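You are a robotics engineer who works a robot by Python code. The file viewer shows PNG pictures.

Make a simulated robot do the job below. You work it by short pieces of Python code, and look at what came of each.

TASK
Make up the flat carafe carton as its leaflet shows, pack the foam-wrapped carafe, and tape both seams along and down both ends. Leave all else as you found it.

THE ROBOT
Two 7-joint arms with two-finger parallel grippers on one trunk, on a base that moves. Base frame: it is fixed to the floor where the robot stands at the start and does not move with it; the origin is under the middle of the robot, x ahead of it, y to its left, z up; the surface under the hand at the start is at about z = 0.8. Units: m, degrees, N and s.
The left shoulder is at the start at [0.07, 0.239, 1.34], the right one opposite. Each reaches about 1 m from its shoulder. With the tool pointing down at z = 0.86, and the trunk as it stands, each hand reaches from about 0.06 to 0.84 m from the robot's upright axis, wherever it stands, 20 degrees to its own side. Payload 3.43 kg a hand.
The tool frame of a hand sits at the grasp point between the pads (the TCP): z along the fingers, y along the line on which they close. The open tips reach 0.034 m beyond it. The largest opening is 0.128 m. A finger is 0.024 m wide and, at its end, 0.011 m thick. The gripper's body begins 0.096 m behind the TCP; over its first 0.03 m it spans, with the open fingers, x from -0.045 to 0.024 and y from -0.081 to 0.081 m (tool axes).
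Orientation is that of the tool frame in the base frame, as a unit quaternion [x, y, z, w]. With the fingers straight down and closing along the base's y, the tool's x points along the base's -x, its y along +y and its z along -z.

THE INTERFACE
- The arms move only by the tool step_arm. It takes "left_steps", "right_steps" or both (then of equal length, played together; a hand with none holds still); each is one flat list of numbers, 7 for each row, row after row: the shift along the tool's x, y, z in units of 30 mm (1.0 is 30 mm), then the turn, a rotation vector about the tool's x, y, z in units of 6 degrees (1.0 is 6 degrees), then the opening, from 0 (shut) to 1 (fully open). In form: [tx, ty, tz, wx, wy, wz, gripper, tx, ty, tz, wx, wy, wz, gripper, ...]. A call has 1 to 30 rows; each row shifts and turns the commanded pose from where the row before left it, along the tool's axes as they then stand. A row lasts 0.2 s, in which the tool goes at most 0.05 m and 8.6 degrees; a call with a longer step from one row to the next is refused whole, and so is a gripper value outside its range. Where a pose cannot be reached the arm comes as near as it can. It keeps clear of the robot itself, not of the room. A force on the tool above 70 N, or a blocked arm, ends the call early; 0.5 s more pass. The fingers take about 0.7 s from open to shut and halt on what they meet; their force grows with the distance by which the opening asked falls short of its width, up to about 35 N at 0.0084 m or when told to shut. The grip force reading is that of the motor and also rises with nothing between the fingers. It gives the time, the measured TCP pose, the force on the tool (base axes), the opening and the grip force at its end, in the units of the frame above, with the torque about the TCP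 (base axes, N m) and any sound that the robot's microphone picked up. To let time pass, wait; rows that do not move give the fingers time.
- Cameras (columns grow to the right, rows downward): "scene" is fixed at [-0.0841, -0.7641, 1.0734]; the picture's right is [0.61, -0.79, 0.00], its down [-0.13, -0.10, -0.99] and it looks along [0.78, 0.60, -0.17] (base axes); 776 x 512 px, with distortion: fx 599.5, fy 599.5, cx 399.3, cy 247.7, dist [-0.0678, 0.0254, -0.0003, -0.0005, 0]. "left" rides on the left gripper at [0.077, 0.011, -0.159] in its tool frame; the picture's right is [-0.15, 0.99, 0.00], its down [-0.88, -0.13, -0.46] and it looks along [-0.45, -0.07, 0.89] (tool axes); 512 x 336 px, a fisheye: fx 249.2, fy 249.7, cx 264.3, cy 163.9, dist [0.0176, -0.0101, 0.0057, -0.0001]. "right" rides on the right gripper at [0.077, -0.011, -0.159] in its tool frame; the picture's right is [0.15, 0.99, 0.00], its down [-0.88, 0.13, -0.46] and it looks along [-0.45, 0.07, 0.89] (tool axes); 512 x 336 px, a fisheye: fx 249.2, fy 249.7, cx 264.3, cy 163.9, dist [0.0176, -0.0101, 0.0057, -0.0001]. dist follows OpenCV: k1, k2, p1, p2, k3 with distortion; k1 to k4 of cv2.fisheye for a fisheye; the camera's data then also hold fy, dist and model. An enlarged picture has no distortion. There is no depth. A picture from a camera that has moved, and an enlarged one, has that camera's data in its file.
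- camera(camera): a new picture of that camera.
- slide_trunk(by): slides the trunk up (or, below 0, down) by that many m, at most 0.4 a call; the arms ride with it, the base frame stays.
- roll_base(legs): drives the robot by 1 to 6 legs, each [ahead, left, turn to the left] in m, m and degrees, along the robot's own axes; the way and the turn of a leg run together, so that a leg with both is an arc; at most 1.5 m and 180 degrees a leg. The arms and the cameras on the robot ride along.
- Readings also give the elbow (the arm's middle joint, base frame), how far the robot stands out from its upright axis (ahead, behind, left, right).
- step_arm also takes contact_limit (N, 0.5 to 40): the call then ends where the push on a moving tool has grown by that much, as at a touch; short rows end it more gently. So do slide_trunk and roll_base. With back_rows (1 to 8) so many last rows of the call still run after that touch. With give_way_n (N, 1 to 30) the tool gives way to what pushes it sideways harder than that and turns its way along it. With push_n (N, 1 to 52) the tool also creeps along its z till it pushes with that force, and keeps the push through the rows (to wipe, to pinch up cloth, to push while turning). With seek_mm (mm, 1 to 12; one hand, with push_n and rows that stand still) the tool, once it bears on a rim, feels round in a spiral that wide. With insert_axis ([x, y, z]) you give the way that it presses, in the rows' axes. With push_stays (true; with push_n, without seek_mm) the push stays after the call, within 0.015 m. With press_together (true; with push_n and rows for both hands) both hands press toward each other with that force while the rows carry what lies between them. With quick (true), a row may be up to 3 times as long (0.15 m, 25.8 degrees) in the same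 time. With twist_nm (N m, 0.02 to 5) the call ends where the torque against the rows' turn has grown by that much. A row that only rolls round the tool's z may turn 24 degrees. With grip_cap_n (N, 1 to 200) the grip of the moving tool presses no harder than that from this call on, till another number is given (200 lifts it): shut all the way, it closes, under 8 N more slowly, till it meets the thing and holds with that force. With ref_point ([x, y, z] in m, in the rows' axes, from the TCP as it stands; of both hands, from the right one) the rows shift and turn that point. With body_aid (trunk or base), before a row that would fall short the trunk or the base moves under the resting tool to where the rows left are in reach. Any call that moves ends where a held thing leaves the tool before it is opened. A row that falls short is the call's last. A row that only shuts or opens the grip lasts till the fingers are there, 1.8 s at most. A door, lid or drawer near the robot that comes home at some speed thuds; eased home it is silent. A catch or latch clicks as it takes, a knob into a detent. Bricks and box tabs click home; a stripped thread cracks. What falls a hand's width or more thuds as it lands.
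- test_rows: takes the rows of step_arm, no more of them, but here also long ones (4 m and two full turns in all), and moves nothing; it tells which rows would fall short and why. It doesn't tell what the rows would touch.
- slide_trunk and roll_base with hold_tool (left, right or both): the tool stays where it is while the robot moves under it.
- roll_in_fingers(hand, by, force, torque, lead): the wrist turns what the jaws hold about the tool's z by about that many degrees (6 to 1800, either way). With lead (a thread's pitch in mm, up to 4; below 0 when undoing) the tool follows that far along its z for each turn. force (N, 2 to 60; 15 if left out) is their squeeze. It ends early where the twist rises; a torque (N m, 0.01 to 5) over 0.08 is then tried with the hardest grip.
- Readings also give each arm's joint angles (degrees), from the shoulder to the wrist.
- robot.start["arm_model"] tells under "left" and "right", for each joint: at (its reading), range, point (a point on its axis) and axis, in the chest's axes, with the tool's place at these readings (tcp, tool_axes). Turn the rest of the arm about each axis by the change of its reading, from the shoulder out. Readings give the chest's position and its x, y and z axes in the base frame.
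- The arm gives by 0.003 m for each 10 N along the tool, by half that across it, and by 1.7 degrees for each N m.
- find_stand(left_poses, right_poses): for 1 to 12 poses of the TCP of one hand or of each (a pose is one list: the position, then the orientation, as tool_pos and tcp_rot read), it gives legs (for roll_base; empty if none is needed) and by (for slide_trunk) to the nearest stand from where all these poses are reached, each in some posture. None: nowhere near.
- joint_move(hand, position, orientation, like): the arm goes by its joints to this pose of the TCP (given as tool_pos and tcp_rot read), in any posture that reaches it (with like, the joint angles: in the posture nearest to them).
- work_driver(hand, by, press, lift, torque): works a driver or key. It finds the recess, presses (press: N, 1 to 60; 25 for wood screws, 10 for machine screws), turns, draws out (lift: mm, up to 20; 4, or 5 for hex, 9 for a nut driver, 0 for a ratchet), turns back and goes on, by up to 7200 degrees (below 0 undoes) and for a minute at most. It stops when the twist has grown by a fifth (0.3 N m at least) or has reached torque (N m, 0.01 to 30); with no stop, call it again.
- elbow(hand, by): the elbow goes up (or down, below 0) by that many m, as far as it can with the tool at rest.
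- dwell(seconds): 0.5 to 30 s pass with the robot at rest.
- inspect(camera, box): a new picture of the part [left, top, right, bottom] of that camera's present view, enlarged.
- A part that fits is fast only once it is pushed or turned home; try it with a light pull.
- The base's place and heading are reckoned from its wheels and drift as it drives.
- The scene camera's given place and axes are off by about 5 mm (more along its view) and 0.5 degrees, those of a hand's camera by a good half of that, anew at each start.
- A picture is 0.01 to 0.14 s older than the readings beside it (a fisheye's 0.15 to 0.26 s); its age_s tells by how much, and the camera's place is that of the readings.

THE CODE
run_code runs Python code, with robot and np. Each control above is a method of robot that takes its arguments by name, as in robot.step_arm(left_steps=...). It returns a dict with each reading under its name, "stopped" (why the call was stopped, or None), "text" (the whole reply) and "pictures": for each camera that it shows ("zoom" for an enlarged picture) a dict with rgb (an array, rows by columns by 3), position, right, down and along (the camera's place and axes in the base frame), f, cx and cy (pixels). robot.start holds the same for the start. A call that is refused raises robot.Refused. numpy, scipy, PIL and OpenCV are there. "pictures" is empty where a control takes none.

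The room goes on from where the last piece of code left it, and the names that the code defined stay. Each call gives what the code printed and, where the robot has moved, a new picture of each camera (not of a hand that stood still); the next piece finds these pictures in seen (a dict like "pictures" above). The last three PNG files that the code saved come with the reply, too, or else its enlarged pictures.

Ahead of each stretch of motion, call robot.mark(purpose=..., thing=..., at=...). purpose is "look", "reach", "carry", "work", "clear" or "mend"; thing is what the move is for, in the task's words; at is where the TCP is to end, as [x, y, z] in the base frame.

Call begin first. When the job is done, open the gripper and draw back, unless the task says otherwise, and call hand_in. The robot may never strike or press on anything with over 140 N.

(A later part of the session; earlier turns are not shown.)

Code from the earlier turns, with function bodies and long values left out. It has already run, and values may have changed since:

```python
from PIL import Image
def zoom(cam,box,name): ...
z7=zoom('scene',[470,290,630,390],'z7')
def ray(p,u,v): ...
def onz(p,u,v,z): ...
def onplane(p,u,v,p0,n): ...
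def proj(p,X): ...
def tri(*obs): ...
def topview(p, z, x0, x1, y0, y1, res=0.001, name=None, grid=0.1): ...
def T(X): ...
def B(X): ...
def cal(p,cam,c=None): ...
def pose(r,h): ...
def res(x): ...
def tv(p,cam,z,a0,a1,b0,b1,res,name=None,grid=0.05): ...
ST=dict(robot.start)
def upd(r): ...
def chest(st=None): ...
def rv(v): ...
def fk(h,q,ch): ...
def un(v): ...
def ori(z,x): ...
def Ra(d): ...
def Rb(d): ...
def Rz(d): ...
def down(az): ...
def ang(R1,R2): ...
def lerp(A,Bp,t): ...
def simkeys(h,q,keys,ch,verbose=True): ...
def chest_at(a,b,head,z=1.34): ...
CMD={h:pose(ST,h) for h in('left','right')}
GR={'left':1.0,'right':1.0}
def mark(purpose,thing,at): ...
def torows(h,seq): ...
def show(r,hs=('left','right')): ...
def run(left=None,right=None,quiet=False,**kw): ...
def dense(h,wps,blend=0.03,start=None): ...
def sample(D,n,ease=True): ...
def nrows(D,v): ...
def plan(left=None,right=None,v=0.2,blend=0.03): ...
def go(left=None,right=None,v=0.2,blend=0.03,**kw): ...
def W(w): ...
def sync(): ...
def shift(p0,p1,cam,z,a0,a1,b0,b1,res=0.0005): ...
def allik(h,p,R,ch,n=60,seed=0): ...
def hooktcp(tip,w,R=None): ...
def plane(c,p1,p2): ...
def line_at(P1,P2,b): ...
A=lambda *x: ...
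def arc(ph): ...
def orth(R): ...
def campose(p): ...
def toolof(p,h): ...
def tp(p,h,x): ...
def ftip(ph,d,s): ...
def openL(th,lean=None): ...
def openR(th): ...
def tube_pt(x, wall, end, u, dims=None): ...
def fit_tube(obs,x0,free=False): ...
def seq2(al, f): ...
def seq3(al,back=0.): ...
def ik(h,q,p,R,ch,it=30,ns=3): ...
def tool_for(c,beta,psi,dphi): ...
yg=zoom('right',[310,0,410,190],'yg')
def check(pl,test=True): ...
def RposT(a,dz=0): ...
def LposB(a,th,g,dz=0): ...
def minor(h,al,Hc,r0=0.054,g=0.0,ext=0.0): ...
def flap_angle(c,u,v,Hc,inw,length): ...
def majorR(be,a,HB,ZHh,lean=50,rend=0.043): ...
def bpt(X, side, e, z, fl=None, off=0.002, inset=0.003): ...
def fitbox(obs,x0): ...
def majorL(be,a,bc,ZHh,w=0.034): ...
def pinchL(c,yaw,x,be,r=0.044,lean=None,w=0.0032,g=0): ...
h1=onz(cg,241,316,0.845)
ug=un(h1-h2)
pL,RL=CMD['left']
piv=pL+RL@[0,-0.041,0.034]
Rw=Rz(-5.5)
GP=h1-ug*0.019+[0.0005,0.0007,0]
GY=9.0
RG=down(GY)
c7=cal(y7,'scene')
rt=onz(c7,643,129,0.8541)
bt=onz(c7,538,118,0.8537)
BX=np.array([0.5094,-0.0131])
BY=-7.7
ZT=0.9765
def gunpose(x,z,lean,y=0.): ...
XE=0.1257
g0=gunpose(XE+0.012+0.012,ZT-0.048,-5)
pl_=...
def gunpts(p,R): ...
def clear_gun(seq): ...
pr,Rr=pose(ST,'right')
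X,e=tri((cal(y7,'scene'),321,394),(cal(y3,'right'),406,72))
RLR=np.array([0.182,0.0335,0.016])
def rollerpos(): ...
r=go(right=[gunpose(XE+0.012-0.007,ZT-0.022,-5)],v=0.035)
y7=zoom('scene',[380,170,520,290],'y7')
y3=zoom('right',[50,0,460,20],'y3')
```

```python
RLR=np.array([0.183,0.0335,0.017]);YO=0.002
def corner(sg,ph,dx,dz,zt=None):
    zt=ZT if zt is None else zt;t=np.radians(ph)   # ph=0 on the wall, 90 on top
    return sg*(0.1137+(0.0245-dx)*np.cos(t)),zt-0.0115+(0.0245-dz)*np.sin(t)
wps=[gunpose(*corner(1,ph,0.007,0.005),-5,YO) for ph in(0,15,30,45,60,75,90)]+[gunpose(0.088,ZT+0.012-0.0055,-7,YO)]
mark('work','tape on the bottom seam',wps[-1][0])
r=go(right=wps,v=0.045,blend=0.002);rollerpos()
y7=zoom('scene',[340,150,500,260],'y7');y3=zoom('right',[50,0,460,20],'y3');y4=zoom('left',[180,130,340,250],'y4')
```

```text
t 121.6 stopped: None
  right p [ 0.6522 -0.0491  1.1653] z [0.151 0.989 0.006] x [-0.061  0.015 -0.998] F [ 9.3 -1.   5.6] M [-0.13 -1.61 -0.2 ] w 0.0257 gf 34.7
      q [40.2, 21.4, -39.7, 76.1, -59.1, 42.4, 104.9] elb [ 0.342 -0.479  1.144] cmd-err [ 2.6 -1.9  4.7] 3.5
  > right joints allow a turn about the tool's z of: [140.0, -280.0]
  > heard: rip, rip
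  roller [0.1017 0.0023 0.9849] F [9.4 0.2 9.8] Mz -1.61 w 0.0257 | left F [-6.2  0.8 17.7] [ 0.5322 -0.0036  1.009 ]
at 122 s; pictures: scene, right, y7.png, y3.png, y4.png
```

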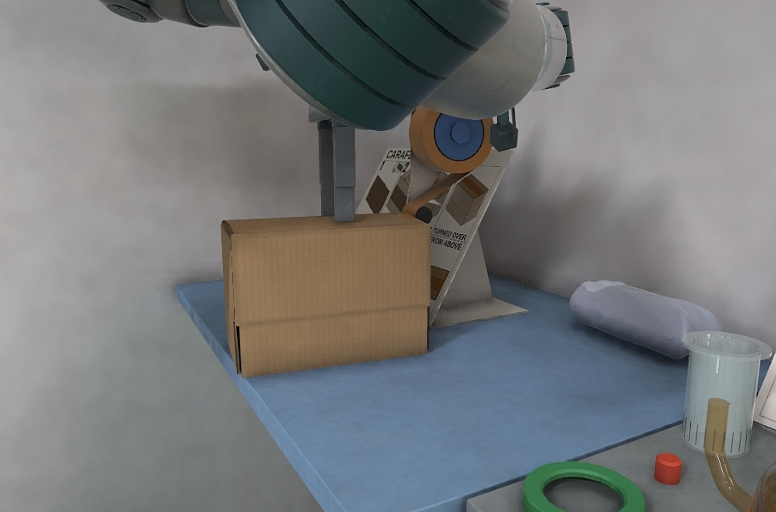

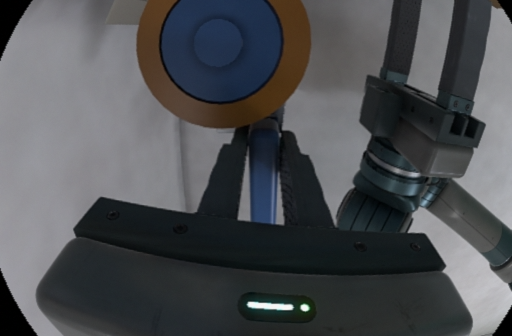

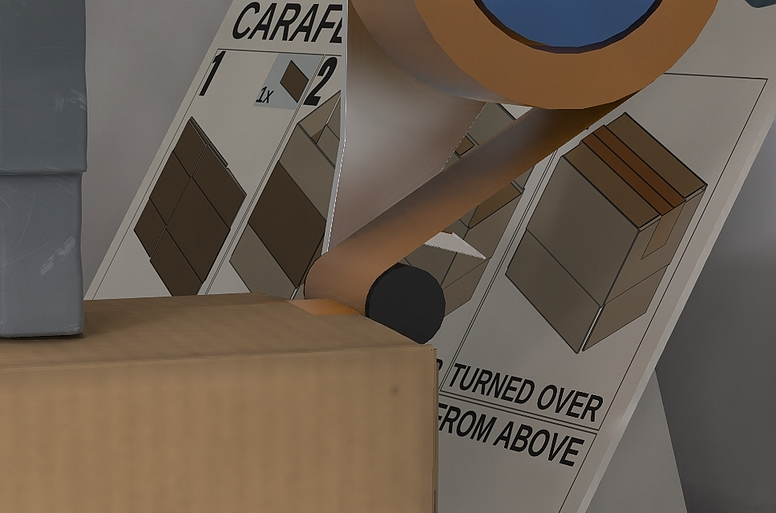

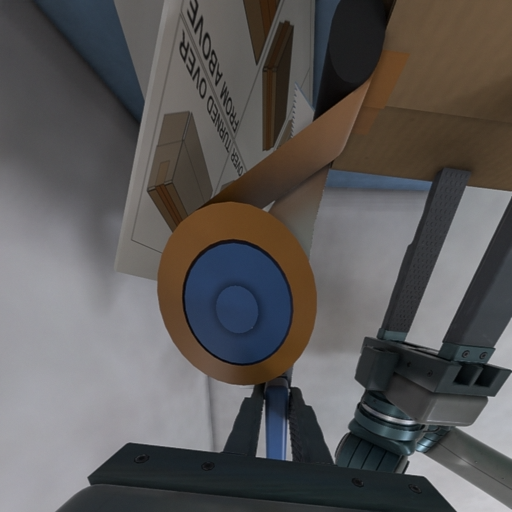

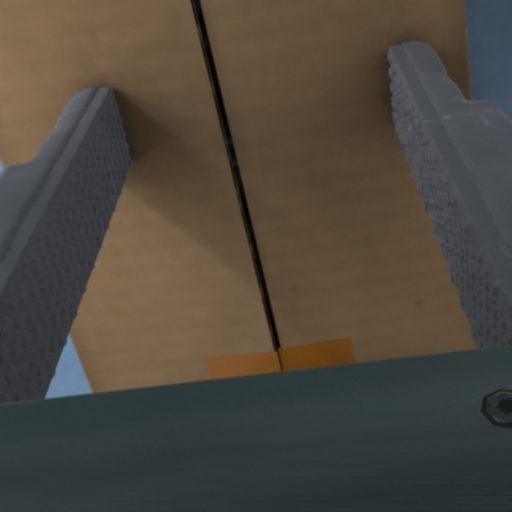

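```python
wps=[gunpose(0.116,0.9875,-14,YO),gunpose(0.116,0.9900,-17,YO),gunpose(0.103,0.988,-18,YO),gunpose(0.09,0.9845,-18,YO),gunpose(0.058,0.984,-18,YO)]
mark('work','tape on the bottom seam',wps[-1][0])
r=go(right=wps,v=0.055,blend=0.002);rollerpos()
y7=zoom('scene',[320,150,480,260],'y7');y3=zoom('right',[50,0,460,20],'y3');y4=zoom('left',[180,130,340,250],'y4')
```

```text
t 124.9 stopped: None
  right p [ 0.6599 -0.0515  1.1621] z [0.15  0.989 0.018] x [-0.236  0.053 -0.97 ] F [13.6 -1.5 19.4] M [-0.15 -1.89 -0.21] w 0.0299 gf 34.9
      q [40.8, 21.0, -39.9, 73.8, -56.6, 43.1, 112.5] elb [ 0.345 -0.479  1.145] cmd-err [ 7.4 -3.9 14.4] 4.3
  > right joints allow a turn about the tool's z of: [130.0, -290.0]
  roller [0.0779 0.0034 0.9929] F [13.7  0.3 23.6] Mz -1.9 w 0.0299 | left F [-5.3  0.7 17.1] [ 0.5321 -0.0037  1.009 ]
at 125 s; pictures: scene, right, y7.png, y3.png, y4.png
```

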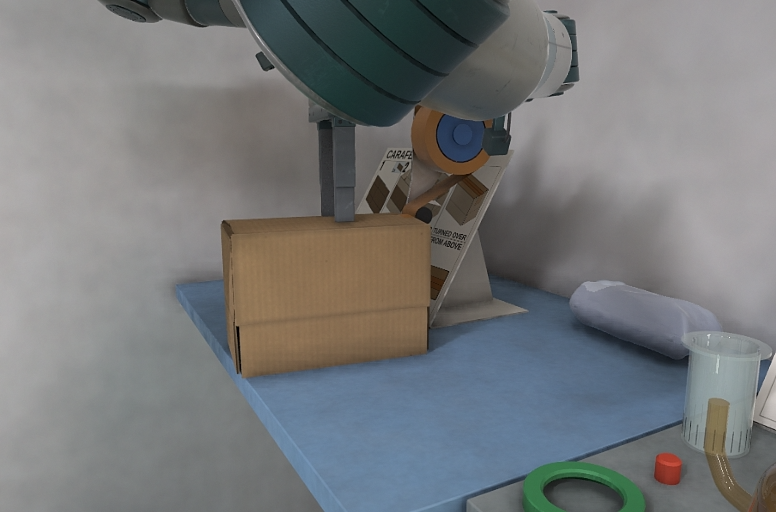

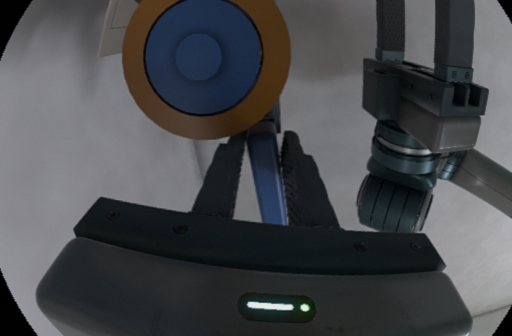

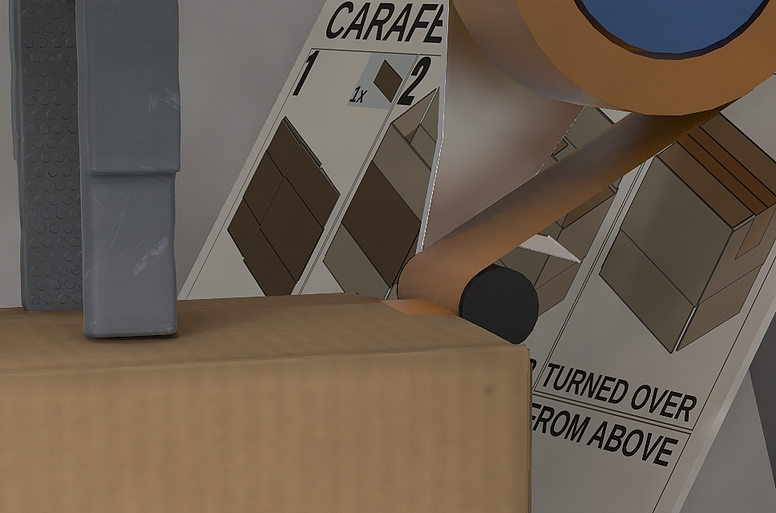

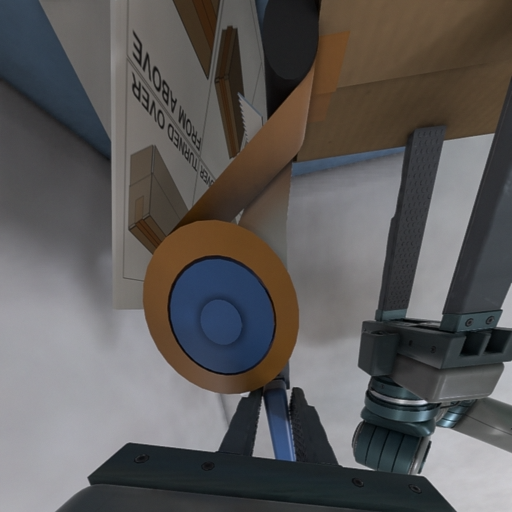

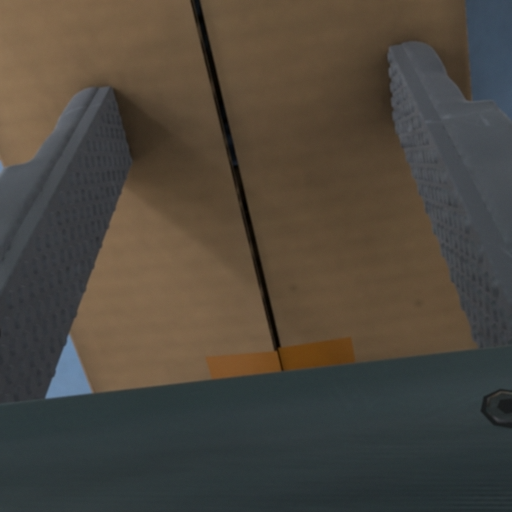

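```python
pr,Rr=pose(ST,'right')
def boxf(X): return Rz(-BY)@(np.array(X)-np.r_[BX,0])
def roller_scene(p,u,v,y=-0.0245): return onplane(cal(p,'scene'),u,v,np.r_[BX,0]+Rz(BY)@[0,y,0],Rz(BY)@[0,1,0])
X=roller_scene(y7,499,304);print(boxf(X),Rr.T@(X-pr))
mark('mend','tape gun',gunpose(0.131,0.992,-8,YO)[0])
r=go(right=[gunpose(0.127,0.987,-8,YO),gunpose(0.131,0.991,-10,YO)],v=0.07,blend=0.002);rollerpos()
y7=zoom('scene',[320,150,480,260],'y7');y3=zoom('right',[50,0,460,20],'y3');ya=zoom('right',[170,0,350,200],'ya')
```

```text
[ 0.1311 -0.0245  0.9783] [ 0.1838 -0.0219 -0.0102]
t 126.7 stopped: None
  right p [ 0.7001 -0.0539  1.1659] z [0.136 0.991 0.002] x [-0.169  0.025 -0.985] F [-0.3  0.4 -4.2] M [-0.07  0.04  0.04] w 0.0219 gf 34.5
      q [45.7, 18.2, -38.5, 62.9, -55.3, 49.7, 105.3] elb [ 0.369 -0.452  1.168] cmd-err [-1.3  0.3  0.5] 0.2
  > right joints allow a turn about the tool's z of: [120.0, -280.0]
  > heard: rip
  roller [0.1302 0.0025 0.9913] F [-0.3  0.4  0. ] Mz 0.03 w 0.0219 | left F [-5.7  0.1 17.4] [ 0.5322 -0.0035  1.0091]
at 127 s; pictures: scene, right, y7.png, y3.png, ya.png
```

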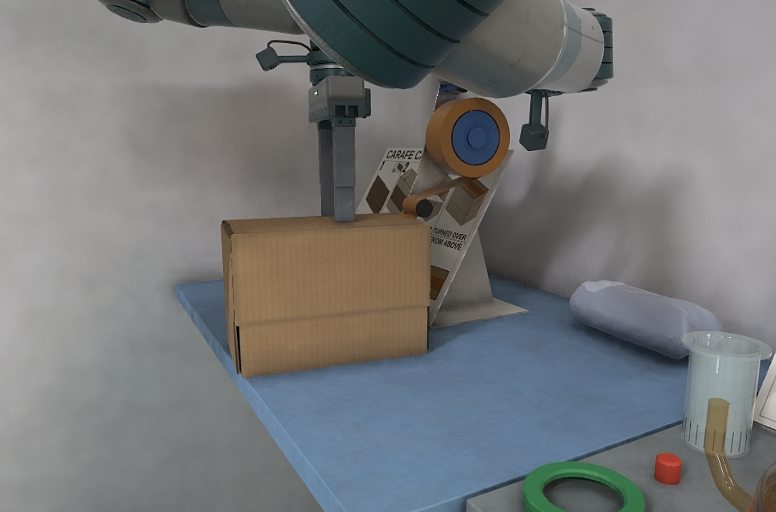

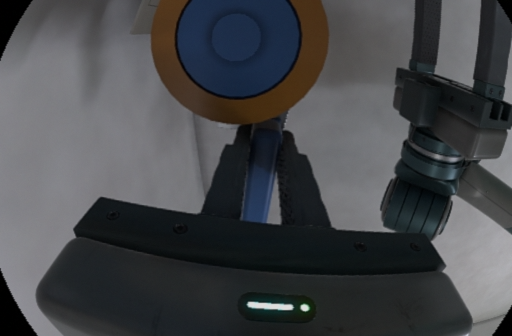

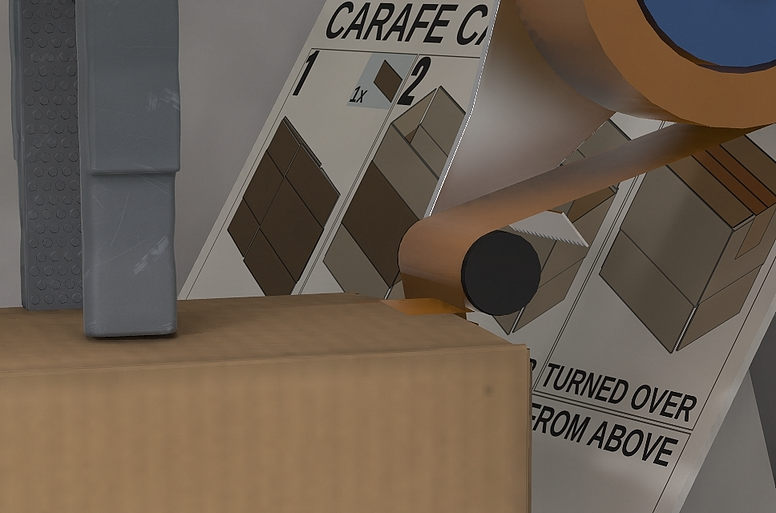

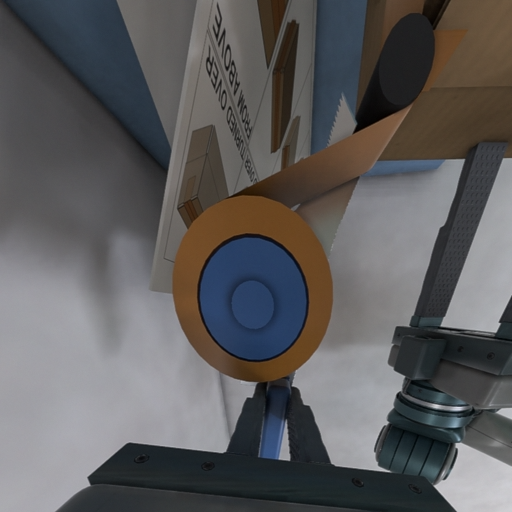

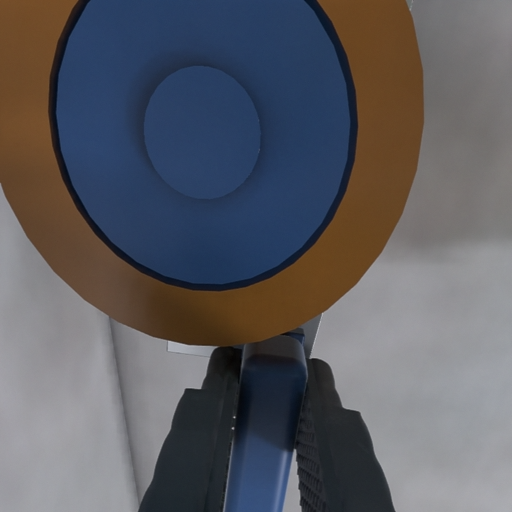

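```python
pr,Rr=pose(ST,'right')
X=roller_scene(y7,501,273);X2,e=tri((cal(y7,'scene'),501,273),(cal(y3,'right'),404,66));print(boxf(X),Rr.T@(X-pr),boxf(X2),Rr.T@(X2-pr),e)
print('tape front corner',boxf(tri((cal(y7,'scene'),403,313),(cal(y3,'right'),466,30))[0]))
RLR=np.array([0.186,0.0335,0.017])
wps=[gunpose(0.127,0.9915,-11,YO),gunpose(0.106,0.9905,-15,YO),gunpose(0.098,0.9855,-16,YO),gunpose(0.058,0.985,-18,YO)]
mark('work','tape on the bottom seam',wps[-1][0])
r=go(right=wps,v=0.05,blend=0.002);rollerpos()
y7=zoom('scene',[320,150,480,260],'y7');y3=zoom('right',[50,0,460,20],'y3');y4=zoom('left',[180,130,340,250],'y4')
```

```text
[ 0.1317 -0.0245  0.9872] [ 0.1868  0.0313 -0.01  ] [ 0.1324 -0.0222  0.9874] [ 0.1865  0.0306 -0.0076] [0.0005, 0.0005]
tape front corner [ 0.1047 -0.0167  0.9758]
t 129.0 stopped: None
  right p [ 0.6531 -0.0492  1.1545] z [0.137 0.991 0.001] x [-0.316  0.045 -0.948] F [ 0.7 -0.6  2.4] M [0.04 0.53 0.02] w 0.0219 gf 34.8
      q [41.0, 21.8, -42.0, 74.1, -55.4, 42.6, 116.6] elb [ 0.342 -0.482  1.147] cmd-err [-0.3 -1.5  3. ] 0.6
  > right joints allow a turn about the tool's z of: [130.0, -290.0]
  > heard: rip
  roller [0.0562 0.0009 0.9889] F [ 0.8 -0.5  6.6] Mz 0.53 w 0.0219 | left F [-5.6 -0.6 17.1] [ 0.5322 -0.0035  1.009 ]
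at 129 s; pictures: scene, right, y7.png, y3.png, y4.png
```

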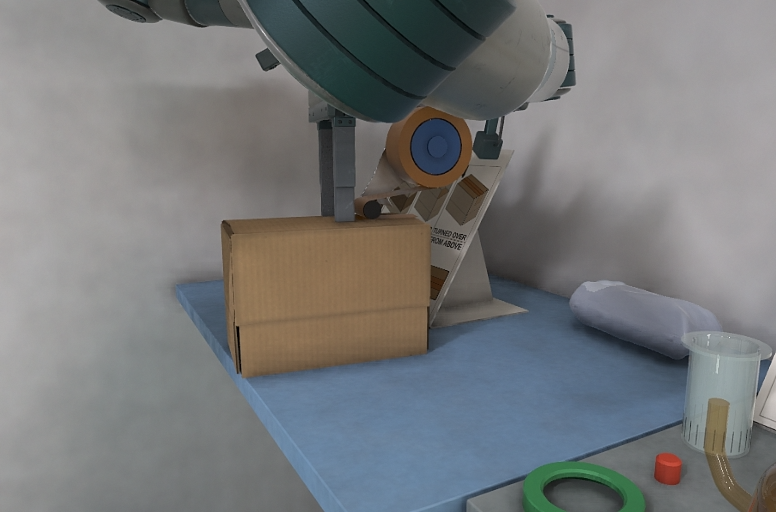

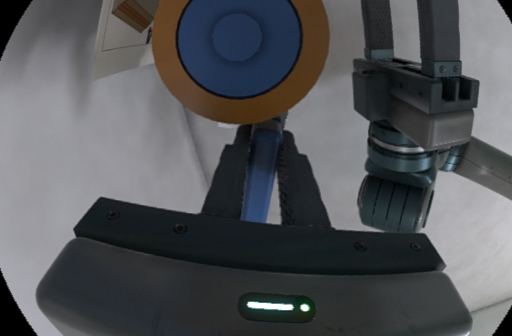

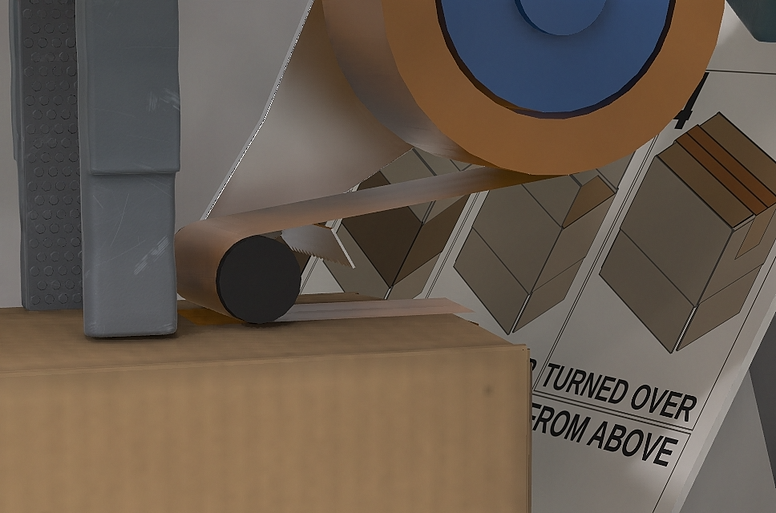

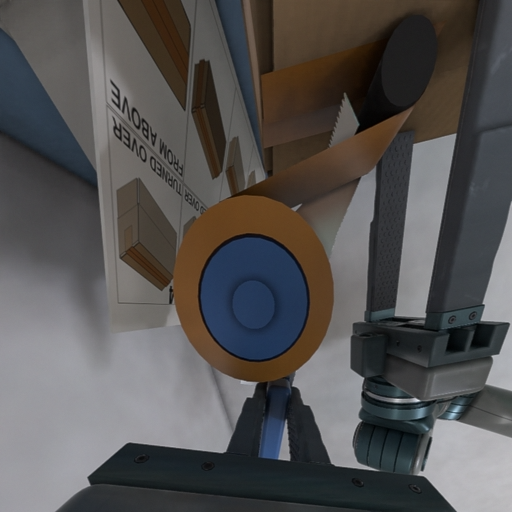

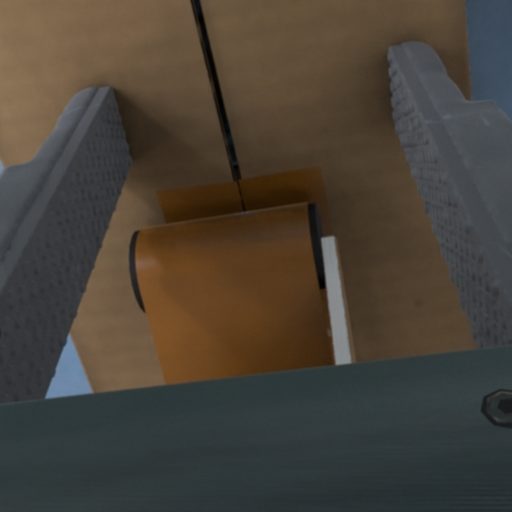

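```python
pL,RL=CMD['left'];w0=GR['left']*0.128;E=pL+RL@[0,w0/2+0.0095,0.0335];print(boxf(E))
RL2=Rz(BY)@Ra(-36)@down(180)
Ls=[]
for f,w in((0.12,w0),(0.3,w0-0.004),(0.45,0.058),(0.6,0.046),(0.72,0.034),(0.84,0.022),(0.94,0.0125),(1,0.0),(1,0.0)):
    R=lerp((E,RL),(E,RL2),f)[1];Ls.append((E+np.array([-0.0005,-0.0015,0.0012])*f-R@[0,w/2+0.0095,0.0335],R,W(w)))
if check({'left':Ls}):
    mark('work','carafe carton',Ls[-1][0])
    r=run(left=Ls,right=[gunpose(0.058,0.984,-17,YO)]);rollerpos()
    pl,Rl=pose(ST,'left');print(boxf(pl+Rl@[0,0.0095,0.0335]),boxf(pl+Rl@[0,-0.011,0.034]))
    y4=zoom('left',[150,60,340,220],'y4')
```

```text
[0.0239 0.0598 0.9658]
left 9 rows; end q [ 61  31 -77  71 103 -69  12] elbow [0.258 0.324 1.262] max b 0.324 min z 1.262 err 0.000 min|q6| 69
every row is in reach
t 131.5 stopped: None
  left p [0.5412 0.0522 1.0058] z [-0.083 -0.586 -0.806] x [-0.991  0.136  0.003] F [-2.7 -1.9 14.1] M [-0.22  0.1  -0.11] w 0.0 gf 27.2
      q [61.8, 31.5, -77.0, 72.7, 103.6, -69.4, 12.7] elb [0.259 0.33  1.264] cmd-err [-1.  -1.1  6.1] 0.4
  right p [ 0.6486 -0.0484  1.1551] z [0.139 0.99  0.006] x [-0.304  0.049 -0.951] F [-0.3 -0.2  3.1] M [ 0.2   0.68 -0.05] w 0.0219 gf 35.0
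      q [40.5, 21.9, -41.9, 74.9, -55.5, 42.2, 116.0] elb [ 0.342 -0.484  1.146] cmd-err [-1.9 -1.1  3. ] 1.1
  > left joints allow a turn about the tool's z of: [180.0, -160.0]
  > right joints allow a turn about the tool's z of: [130.0, -290.0]
  roller [0.0536 0.0021 0.9886] F [-0.3 -0.3  7.3] Mz 0.7 w 0.0219 | left F [-2.7 -1.9 14.1] [0.5412 0.0522 1.0058]
[0.0227 0.0568 0.9732] [0.0227 0.04   0.9849]
at 131 s; pictures: scene, right, left, y4.png
```

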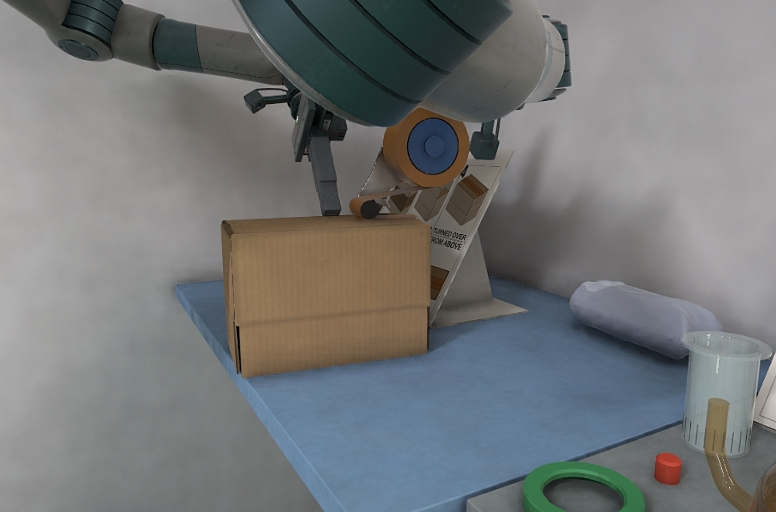

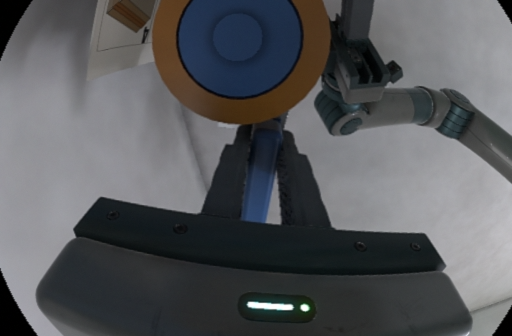

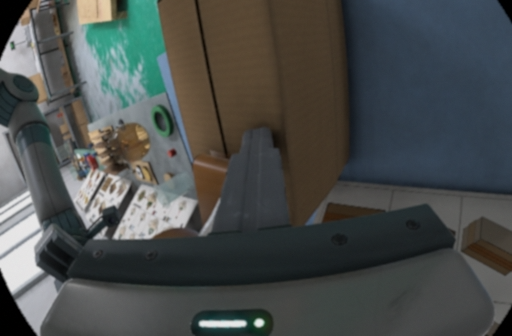

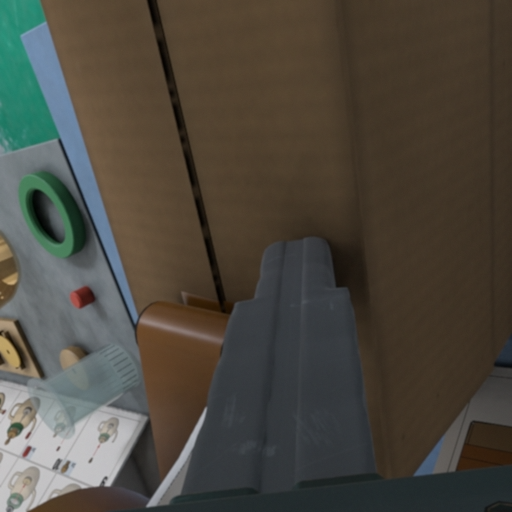

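```python
wps=[gunpose(0.0,0.9845,-8,YO),gunpose(-0.05,0.9845,-3,YO),gunpose(-0.1137,0.984,18,YO)]+[gunpose(*corner(-1,ph,0.005,0.0055),18+42*(90-ph)/90,YO) for ph in(75,60,45,30,15,0)]+[gunpose(-XE-0.012+0.005,ZT-0.066,60,YO)]
pl_=plan(right=wps,v=0.065,blend=0.002)
if check(pl_):
    mark('work','tape on the bottom seam',wps[-1][0])
    r=go(right=wps[:3],v=0.065,blend=0.002);rollerpos()
    ya=zoom('scene',[190,150,450,320],'ya')
    if not r['stopped'] and ST['right_grip_width']<0.0235:
        r=go(right=wps[3:],v=0.075,blend=0.002);rollerpos()
    y7=zoom('scene',[130,140,370,330],'y7');y3=zoom('right',[50,0,460,20],'y3')
```

```text
right 48 rows; end q [   9   29  -70  116 -146    1  104] elbow [ 0.144 -0.557  1.056] max b -0.480 min z 1.052 err 0.000 min|q6| 1
every row is in reach
t 136.8 stopped: None
  right p [ 0.3688 -0.0089  1.1742] z [0.137 0.991 0.007] x [ 0.327 -0.038 -0.944] F [ 1.2 -1.6  8.8] M [-0.18 -0.41 -0.07] w 0.0219 gf 35.0
      q [21.8, 29.6, -53.8, 124.1, -122.2, 19.9, 141.1] elb [ 0.231 -0.553  1.088] cmd-err [-0.5  0.4  3. ] 1.3
  > right joints allow a turn about the tool's z of: [60.0, -360.0]
  > heard: rip, rip, rip, rip
  roller [-0.1102  0.0036  0.9877] F [ 1.5 -1.5 13. ] Mz -0.44 w 0.0219 | left F [-2.3 -0.1 12.9] [0.5414 0.0522 1.0058]
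t 141.7 stopped: None
  right p [0.2335 0.0106 1.0361] z [0.14  0.99  0.014] x [ 0.897 -0.12  -0.426] F [-2.6 -0.2  9.7] M [-0.21 -2.23 -0.03] w 0.032 gf 34.9
      q [8.4, 28.0, -69.1, 115.7, -136.3, 1.4, 89.0] elb [ 0.137 -0.552  1.052] cmd-err [0.7 1.4 3.6] 4.8
  > right joints allow a turn about the tool's z of: [130.0, -290.0]
  > heard: rip
  roller [-0.1225  0.0042  0.9267] F [-2.6 -0.6 13.9] Mz -2.23 w 0.032 | left F [-1.1 -0.8 14.2] [0.5414 0.0523 1.0059]
at 142 s; pictures: scene, right, ya.png, y7.png, y3.png
```

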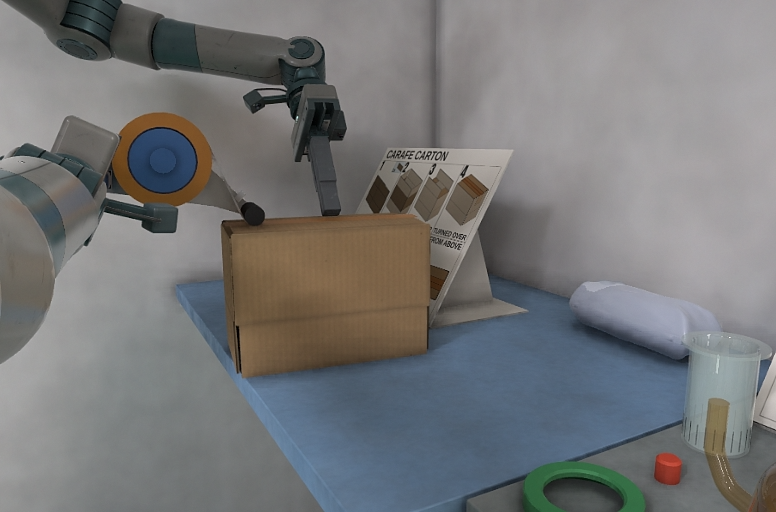

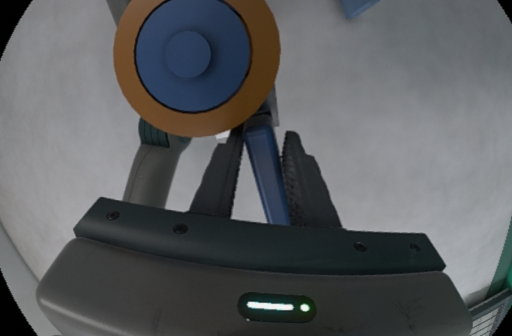

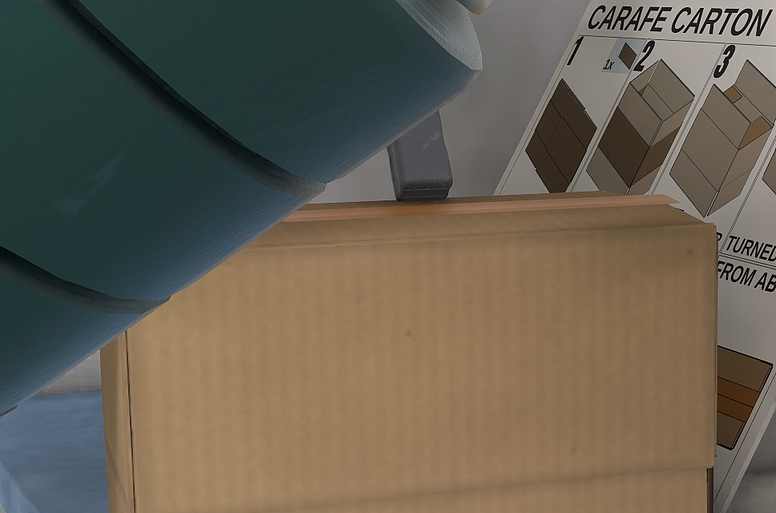

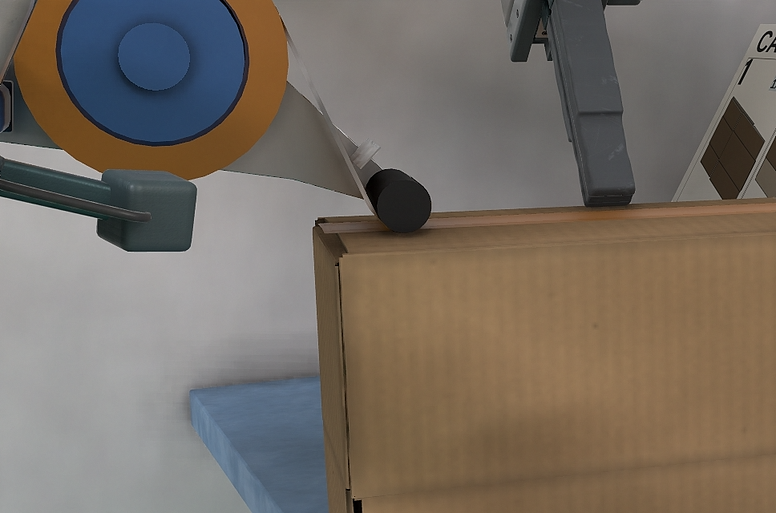

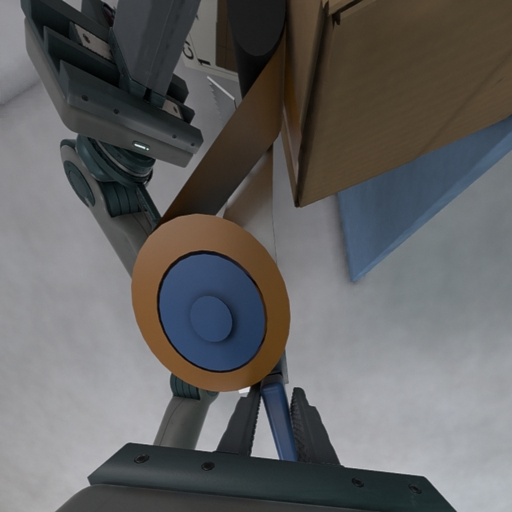

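```python
mark('mend','tape gun',gunpose(-0.112,0.9895,60,YO)[0])
r=go(right=[gunpose(-0.108,0.985,62,YO),gunpose(-0.112,0.9895,60,YO)],v=0.07,blend=0.002);rollerpos()
y7=zoom('scene',[130,140,370,330],'y7');y3=zoom('right',[50,0,460,20],'y3');y4=zoom('left',[60,0,420,30],'y4')
```

```text
t 143.8 stopped: None
  right p [0.2511 0.0074 1.1099] z [0.139 0.99  0.001] x [ 0.863 -0.121 -0.49 ] F [ 0.5  0.2 -0.6] M [-0.04 -0.31 -0.02] w 0.0219 gf 34.8
      q [5.4, 25.8, -57.8, 126.7, -137.7, 17.8, 97.0] elb [ 0.122 -0.544  1.047] cmd-err [-2.3  1.  -1.6] 0.7
  > right joints allow a turn about the tool's z of: [120.0, -300.0]
  > heard: rip
  roller [-0.113   0.0021  0.9896] F [0.4 0.3 3.6] Mz -0.31 w 0.0219 | left F [-2.6 -0.2 13.3] [0.5415 0.0523 1.0058]
at 144 s; pictures: scene, right, y7.png, y3.png, y4.png
```

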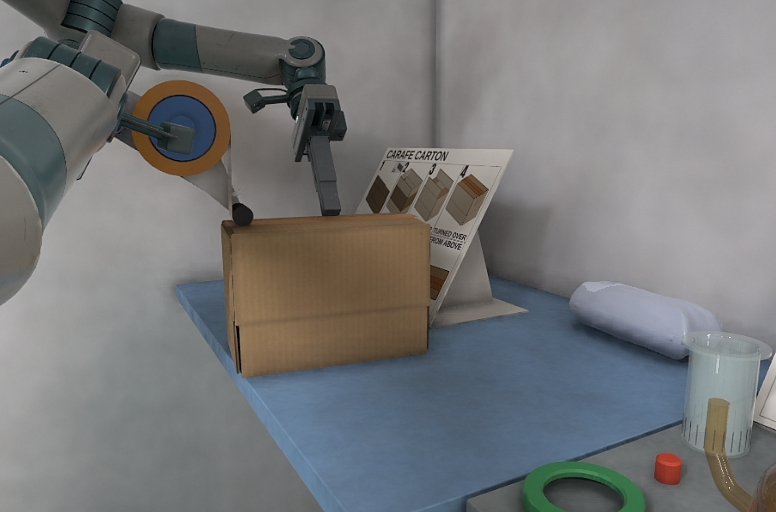

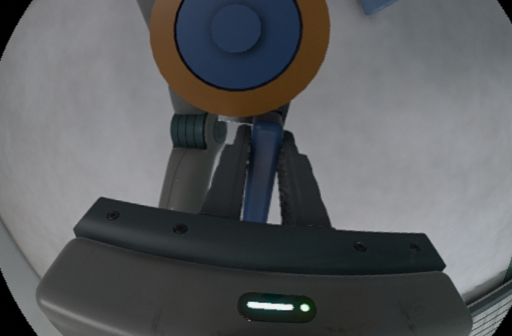

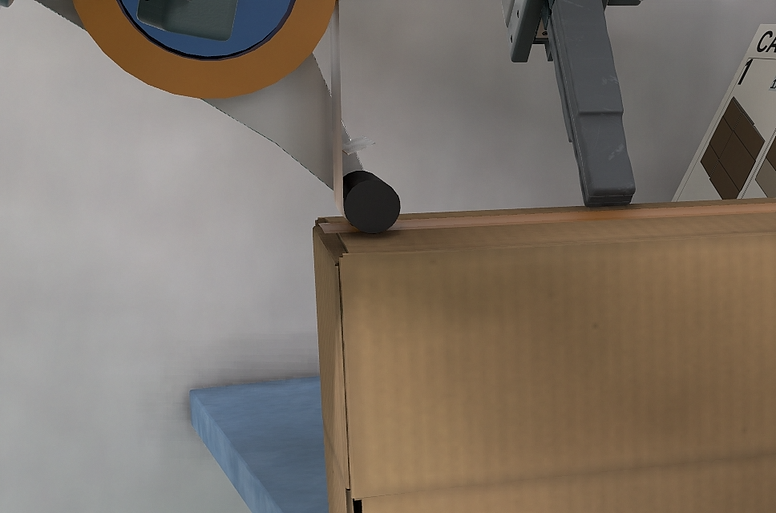

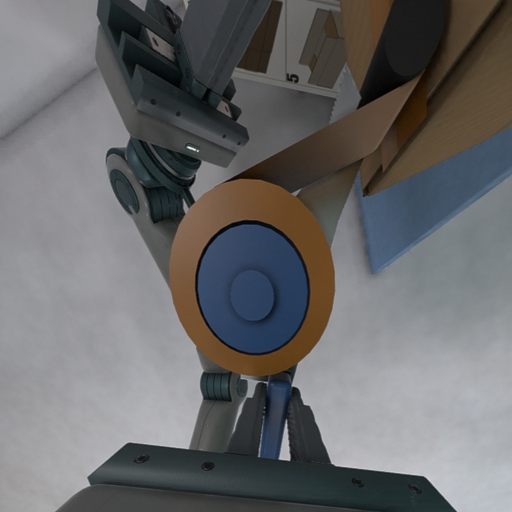

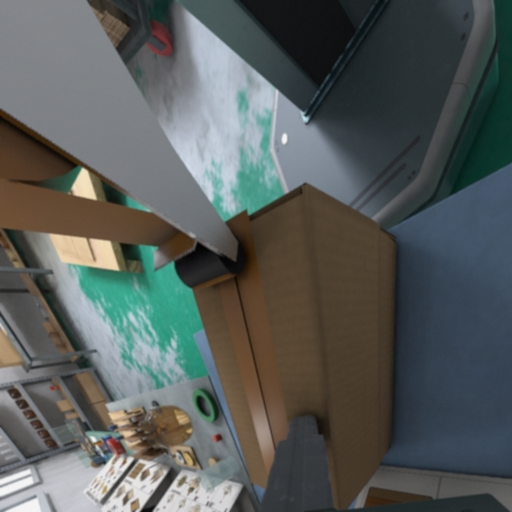

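```python
pr,Rr=pose(ST,'right')
X=roller_scene(y7,373,206);print(boxf(X),Rr.T@(X-pr))
print('near wall',boxf(roller_scene(y7,338,270,-0.0644)),boxf(roller_scene(y7,313,232,0.0644)))
RLR=np.r_[(Rr.T@(X-pr))[:2],0.017];print(RLR)
XN=(boxf(roller_scene(y7,338,270,-0.0644))[0]+boxf(roller_scene(y7,313,232,0.0644))[0])/2
wps=[gunpose(-0.122,0.9895,60,YO),gunpose(XN-0.008,0.9845,60,YO),gunpose(XN-0.0145,0.975,61,YO),gunpose(XN-0.014,0.964,62,YO),gunpose(XN-0.008,0.961,62,YO),gunpose(XN-0.0075,0.95,62,YO)]
mark('work','tape on the bottom seam',gunpose(XN-0.0075,ZT-0.066,62,YO)[0])
r=go(right=wps,v=0.04,blend=0.002);rollerpos()
ya=zoom('scene',[130,140,370,330],'ya')
if ST['right_grip_width']<0.023:
    r=go(right=[gunpose(XN-0.0075,ZT-0.066,62,YO)],v=0.04);rollerpos()
y7=zoom('scene',[130,160,370,350],'y7');y3=zoom('right',[50,0,460,20],'y3')
```

```text
[-0.105  -0.0245  0.9886] [ 0.1935  0.0304 -0.0095]
near wall [-0.1255 -0.0644  0.9668] [-0.1242  0.0644  0.9666]
[0.1935 0.0304 0.017 ]
t 146.6 stopped: None
  right p [0.2197 0.0135 1.0662] z [ 0.138  0.99  -0.005] x [ 0.872 -0.123 -0.474] F [-2.7  0.5 -4.5] M [0.07 0.58 0.03] w 0.0218 gf 35.0
      q [2.5, 25.9, -62.2, 122.1, -137.7, 11.3, 90.6] elb [ 0.098 -0.548  1.043] cmd-err [-1.4  2.8 -1.5] 0.5
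  > right joints allow a turn about the tool's z of: [130.0, -290.0]
  roller [-0.1347  0.0034  0.9476] F [-2.7  0.1 -0.3] Mz 0.59 w 0.0218 | left F [-1.3 -0.7 12.8] [0.5417 0.0525 1.0059]
t 148.4 stopped: None
  right p [0.2194 0.0124 1.0254] z [ 0.137  0.991 -0.006] x [ 0.872 -0.123 -0.474] F [-2.4  0.3 -3.7] M [ 0.08  0.57 -0.01] w 0.0218 gf 35.3
      q [6.2, 27.4, -68.6, 115.5, -134.4, 2.4, 88.1] elb [ 0.123 -0.555  1.052] cmd-err [-1.7  1.7 -2.8] 0.5
  > right joints allow a turn about the tool's z of: [130.0, -290.0]
  roller [-0.1348  0.0023  0.9069] F [-2.4 -0.   0.5] Mz 0.57 w 0.0218 | left F [-1.3 -0.5 12.7] [0.5418 0.0525 1.0058]
at 148 s; pictures: scene, right, ya.png, y7.png, y3.png
```

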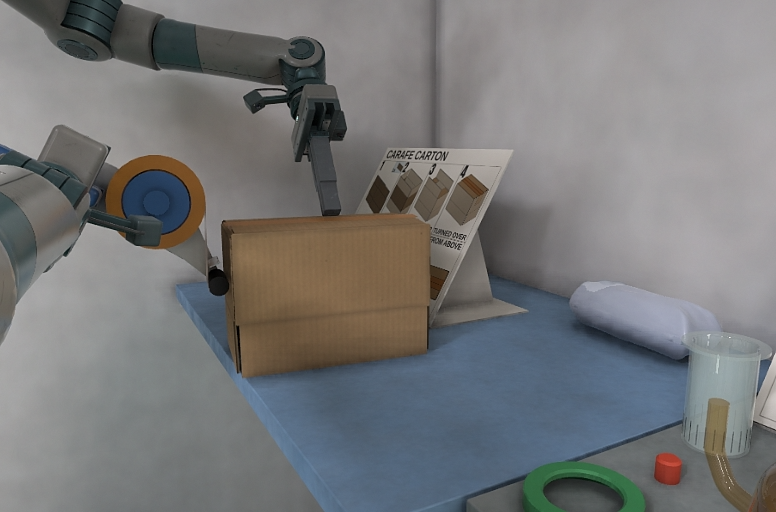

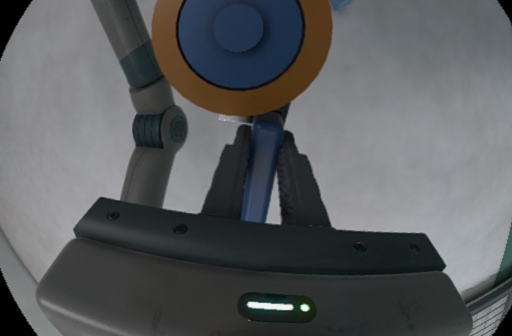

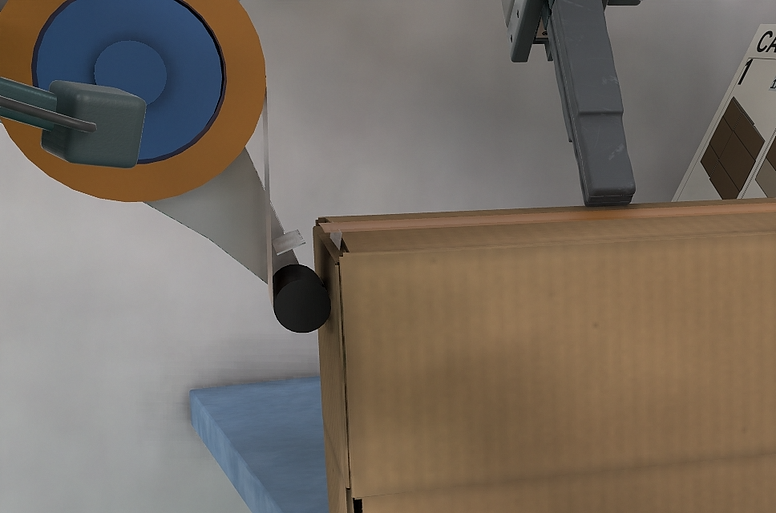

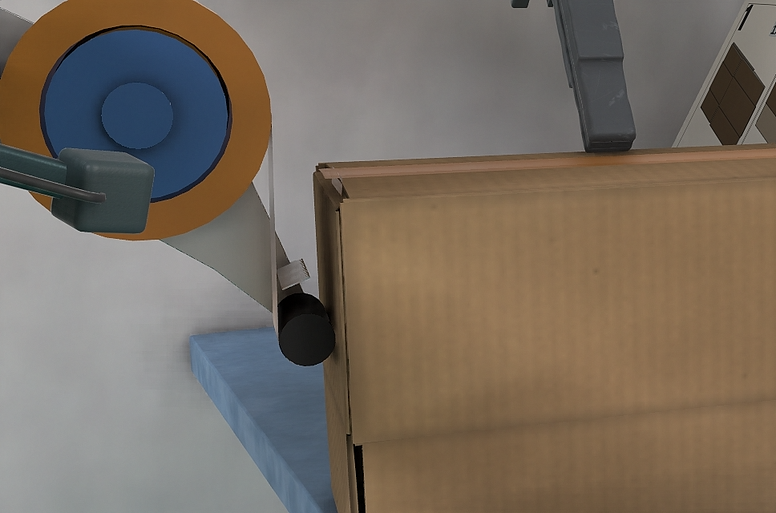

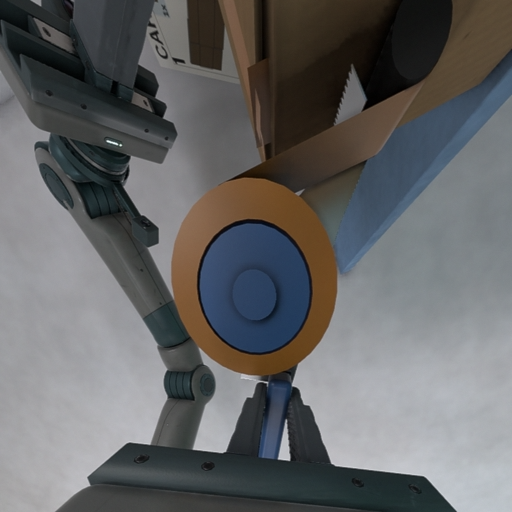

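```python
y7=zoom('scene',[175,210,285,305],'y7')
y3=zoom('right',[150,0,440,12],'y3');Image.fromarray(np.clip(y3['rgb']*1.6,0,255).astype(np.uint8)).resize((1024,1024),Image.LANCZOS).save('y3.png')
y4=zoom('left',[130,0,300,12],'y4')
print(r['text'])
```

```text
time_s: 148.4
left_tool_pos: [0.5192, -0.1634, 1.0058]
left_tcp_rot: [0.25, 0.917, -0.3, -0.083]
left_force: [-1.4, 0.0, 12.7]
left_wrist_torque: [-0.13, 0.15, -0.04]
left_grip_width: 0.0
left_gripper_force: 27.0
left_joint angles: [61.8, 31.5, -77.0, 72.3, 103.6, -69.3, 12.7]
left_elbow: [0.3658, 0.2017, 1.2667]
right_tool_pos: [0.2068, -0.0743, 1.0254]
right_tcp_rot: [-0.617, 0.35, -0.016, 0.705]
right_force: [-2.1, 1.2, -3.7]
right_wrist_torque: [0.3, 0.49, -0.01]
right_grip_width: 0.0218
right_gripper_force: 35.3
right_joint angles: [6.2, 27.4, -68.6, 115.5, -134.4, 2.4, 88.1]
right_elbow: [-0.1036, -0.5586, 1.0525]
right joints allow a turn about the tool's z of: [130.0, -290.0]
trunk travel left (down, up): [-0.919, 0.021]
robot x, y, heading: [-0.1324, -0.1269, -12.9]
stands out: [0.743, 0.299, 0.518, 0.486]
chest position: [-0.1292, -0.1294, 1.4389]
chest axes: [[0.9743, -0.2253, -0.0015], [0.2253, 0.9743, -0.0003], [0.0015, 0.0, 1.0]]
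at 148 s; pictures: y7.png, y3.png, y4.png
```

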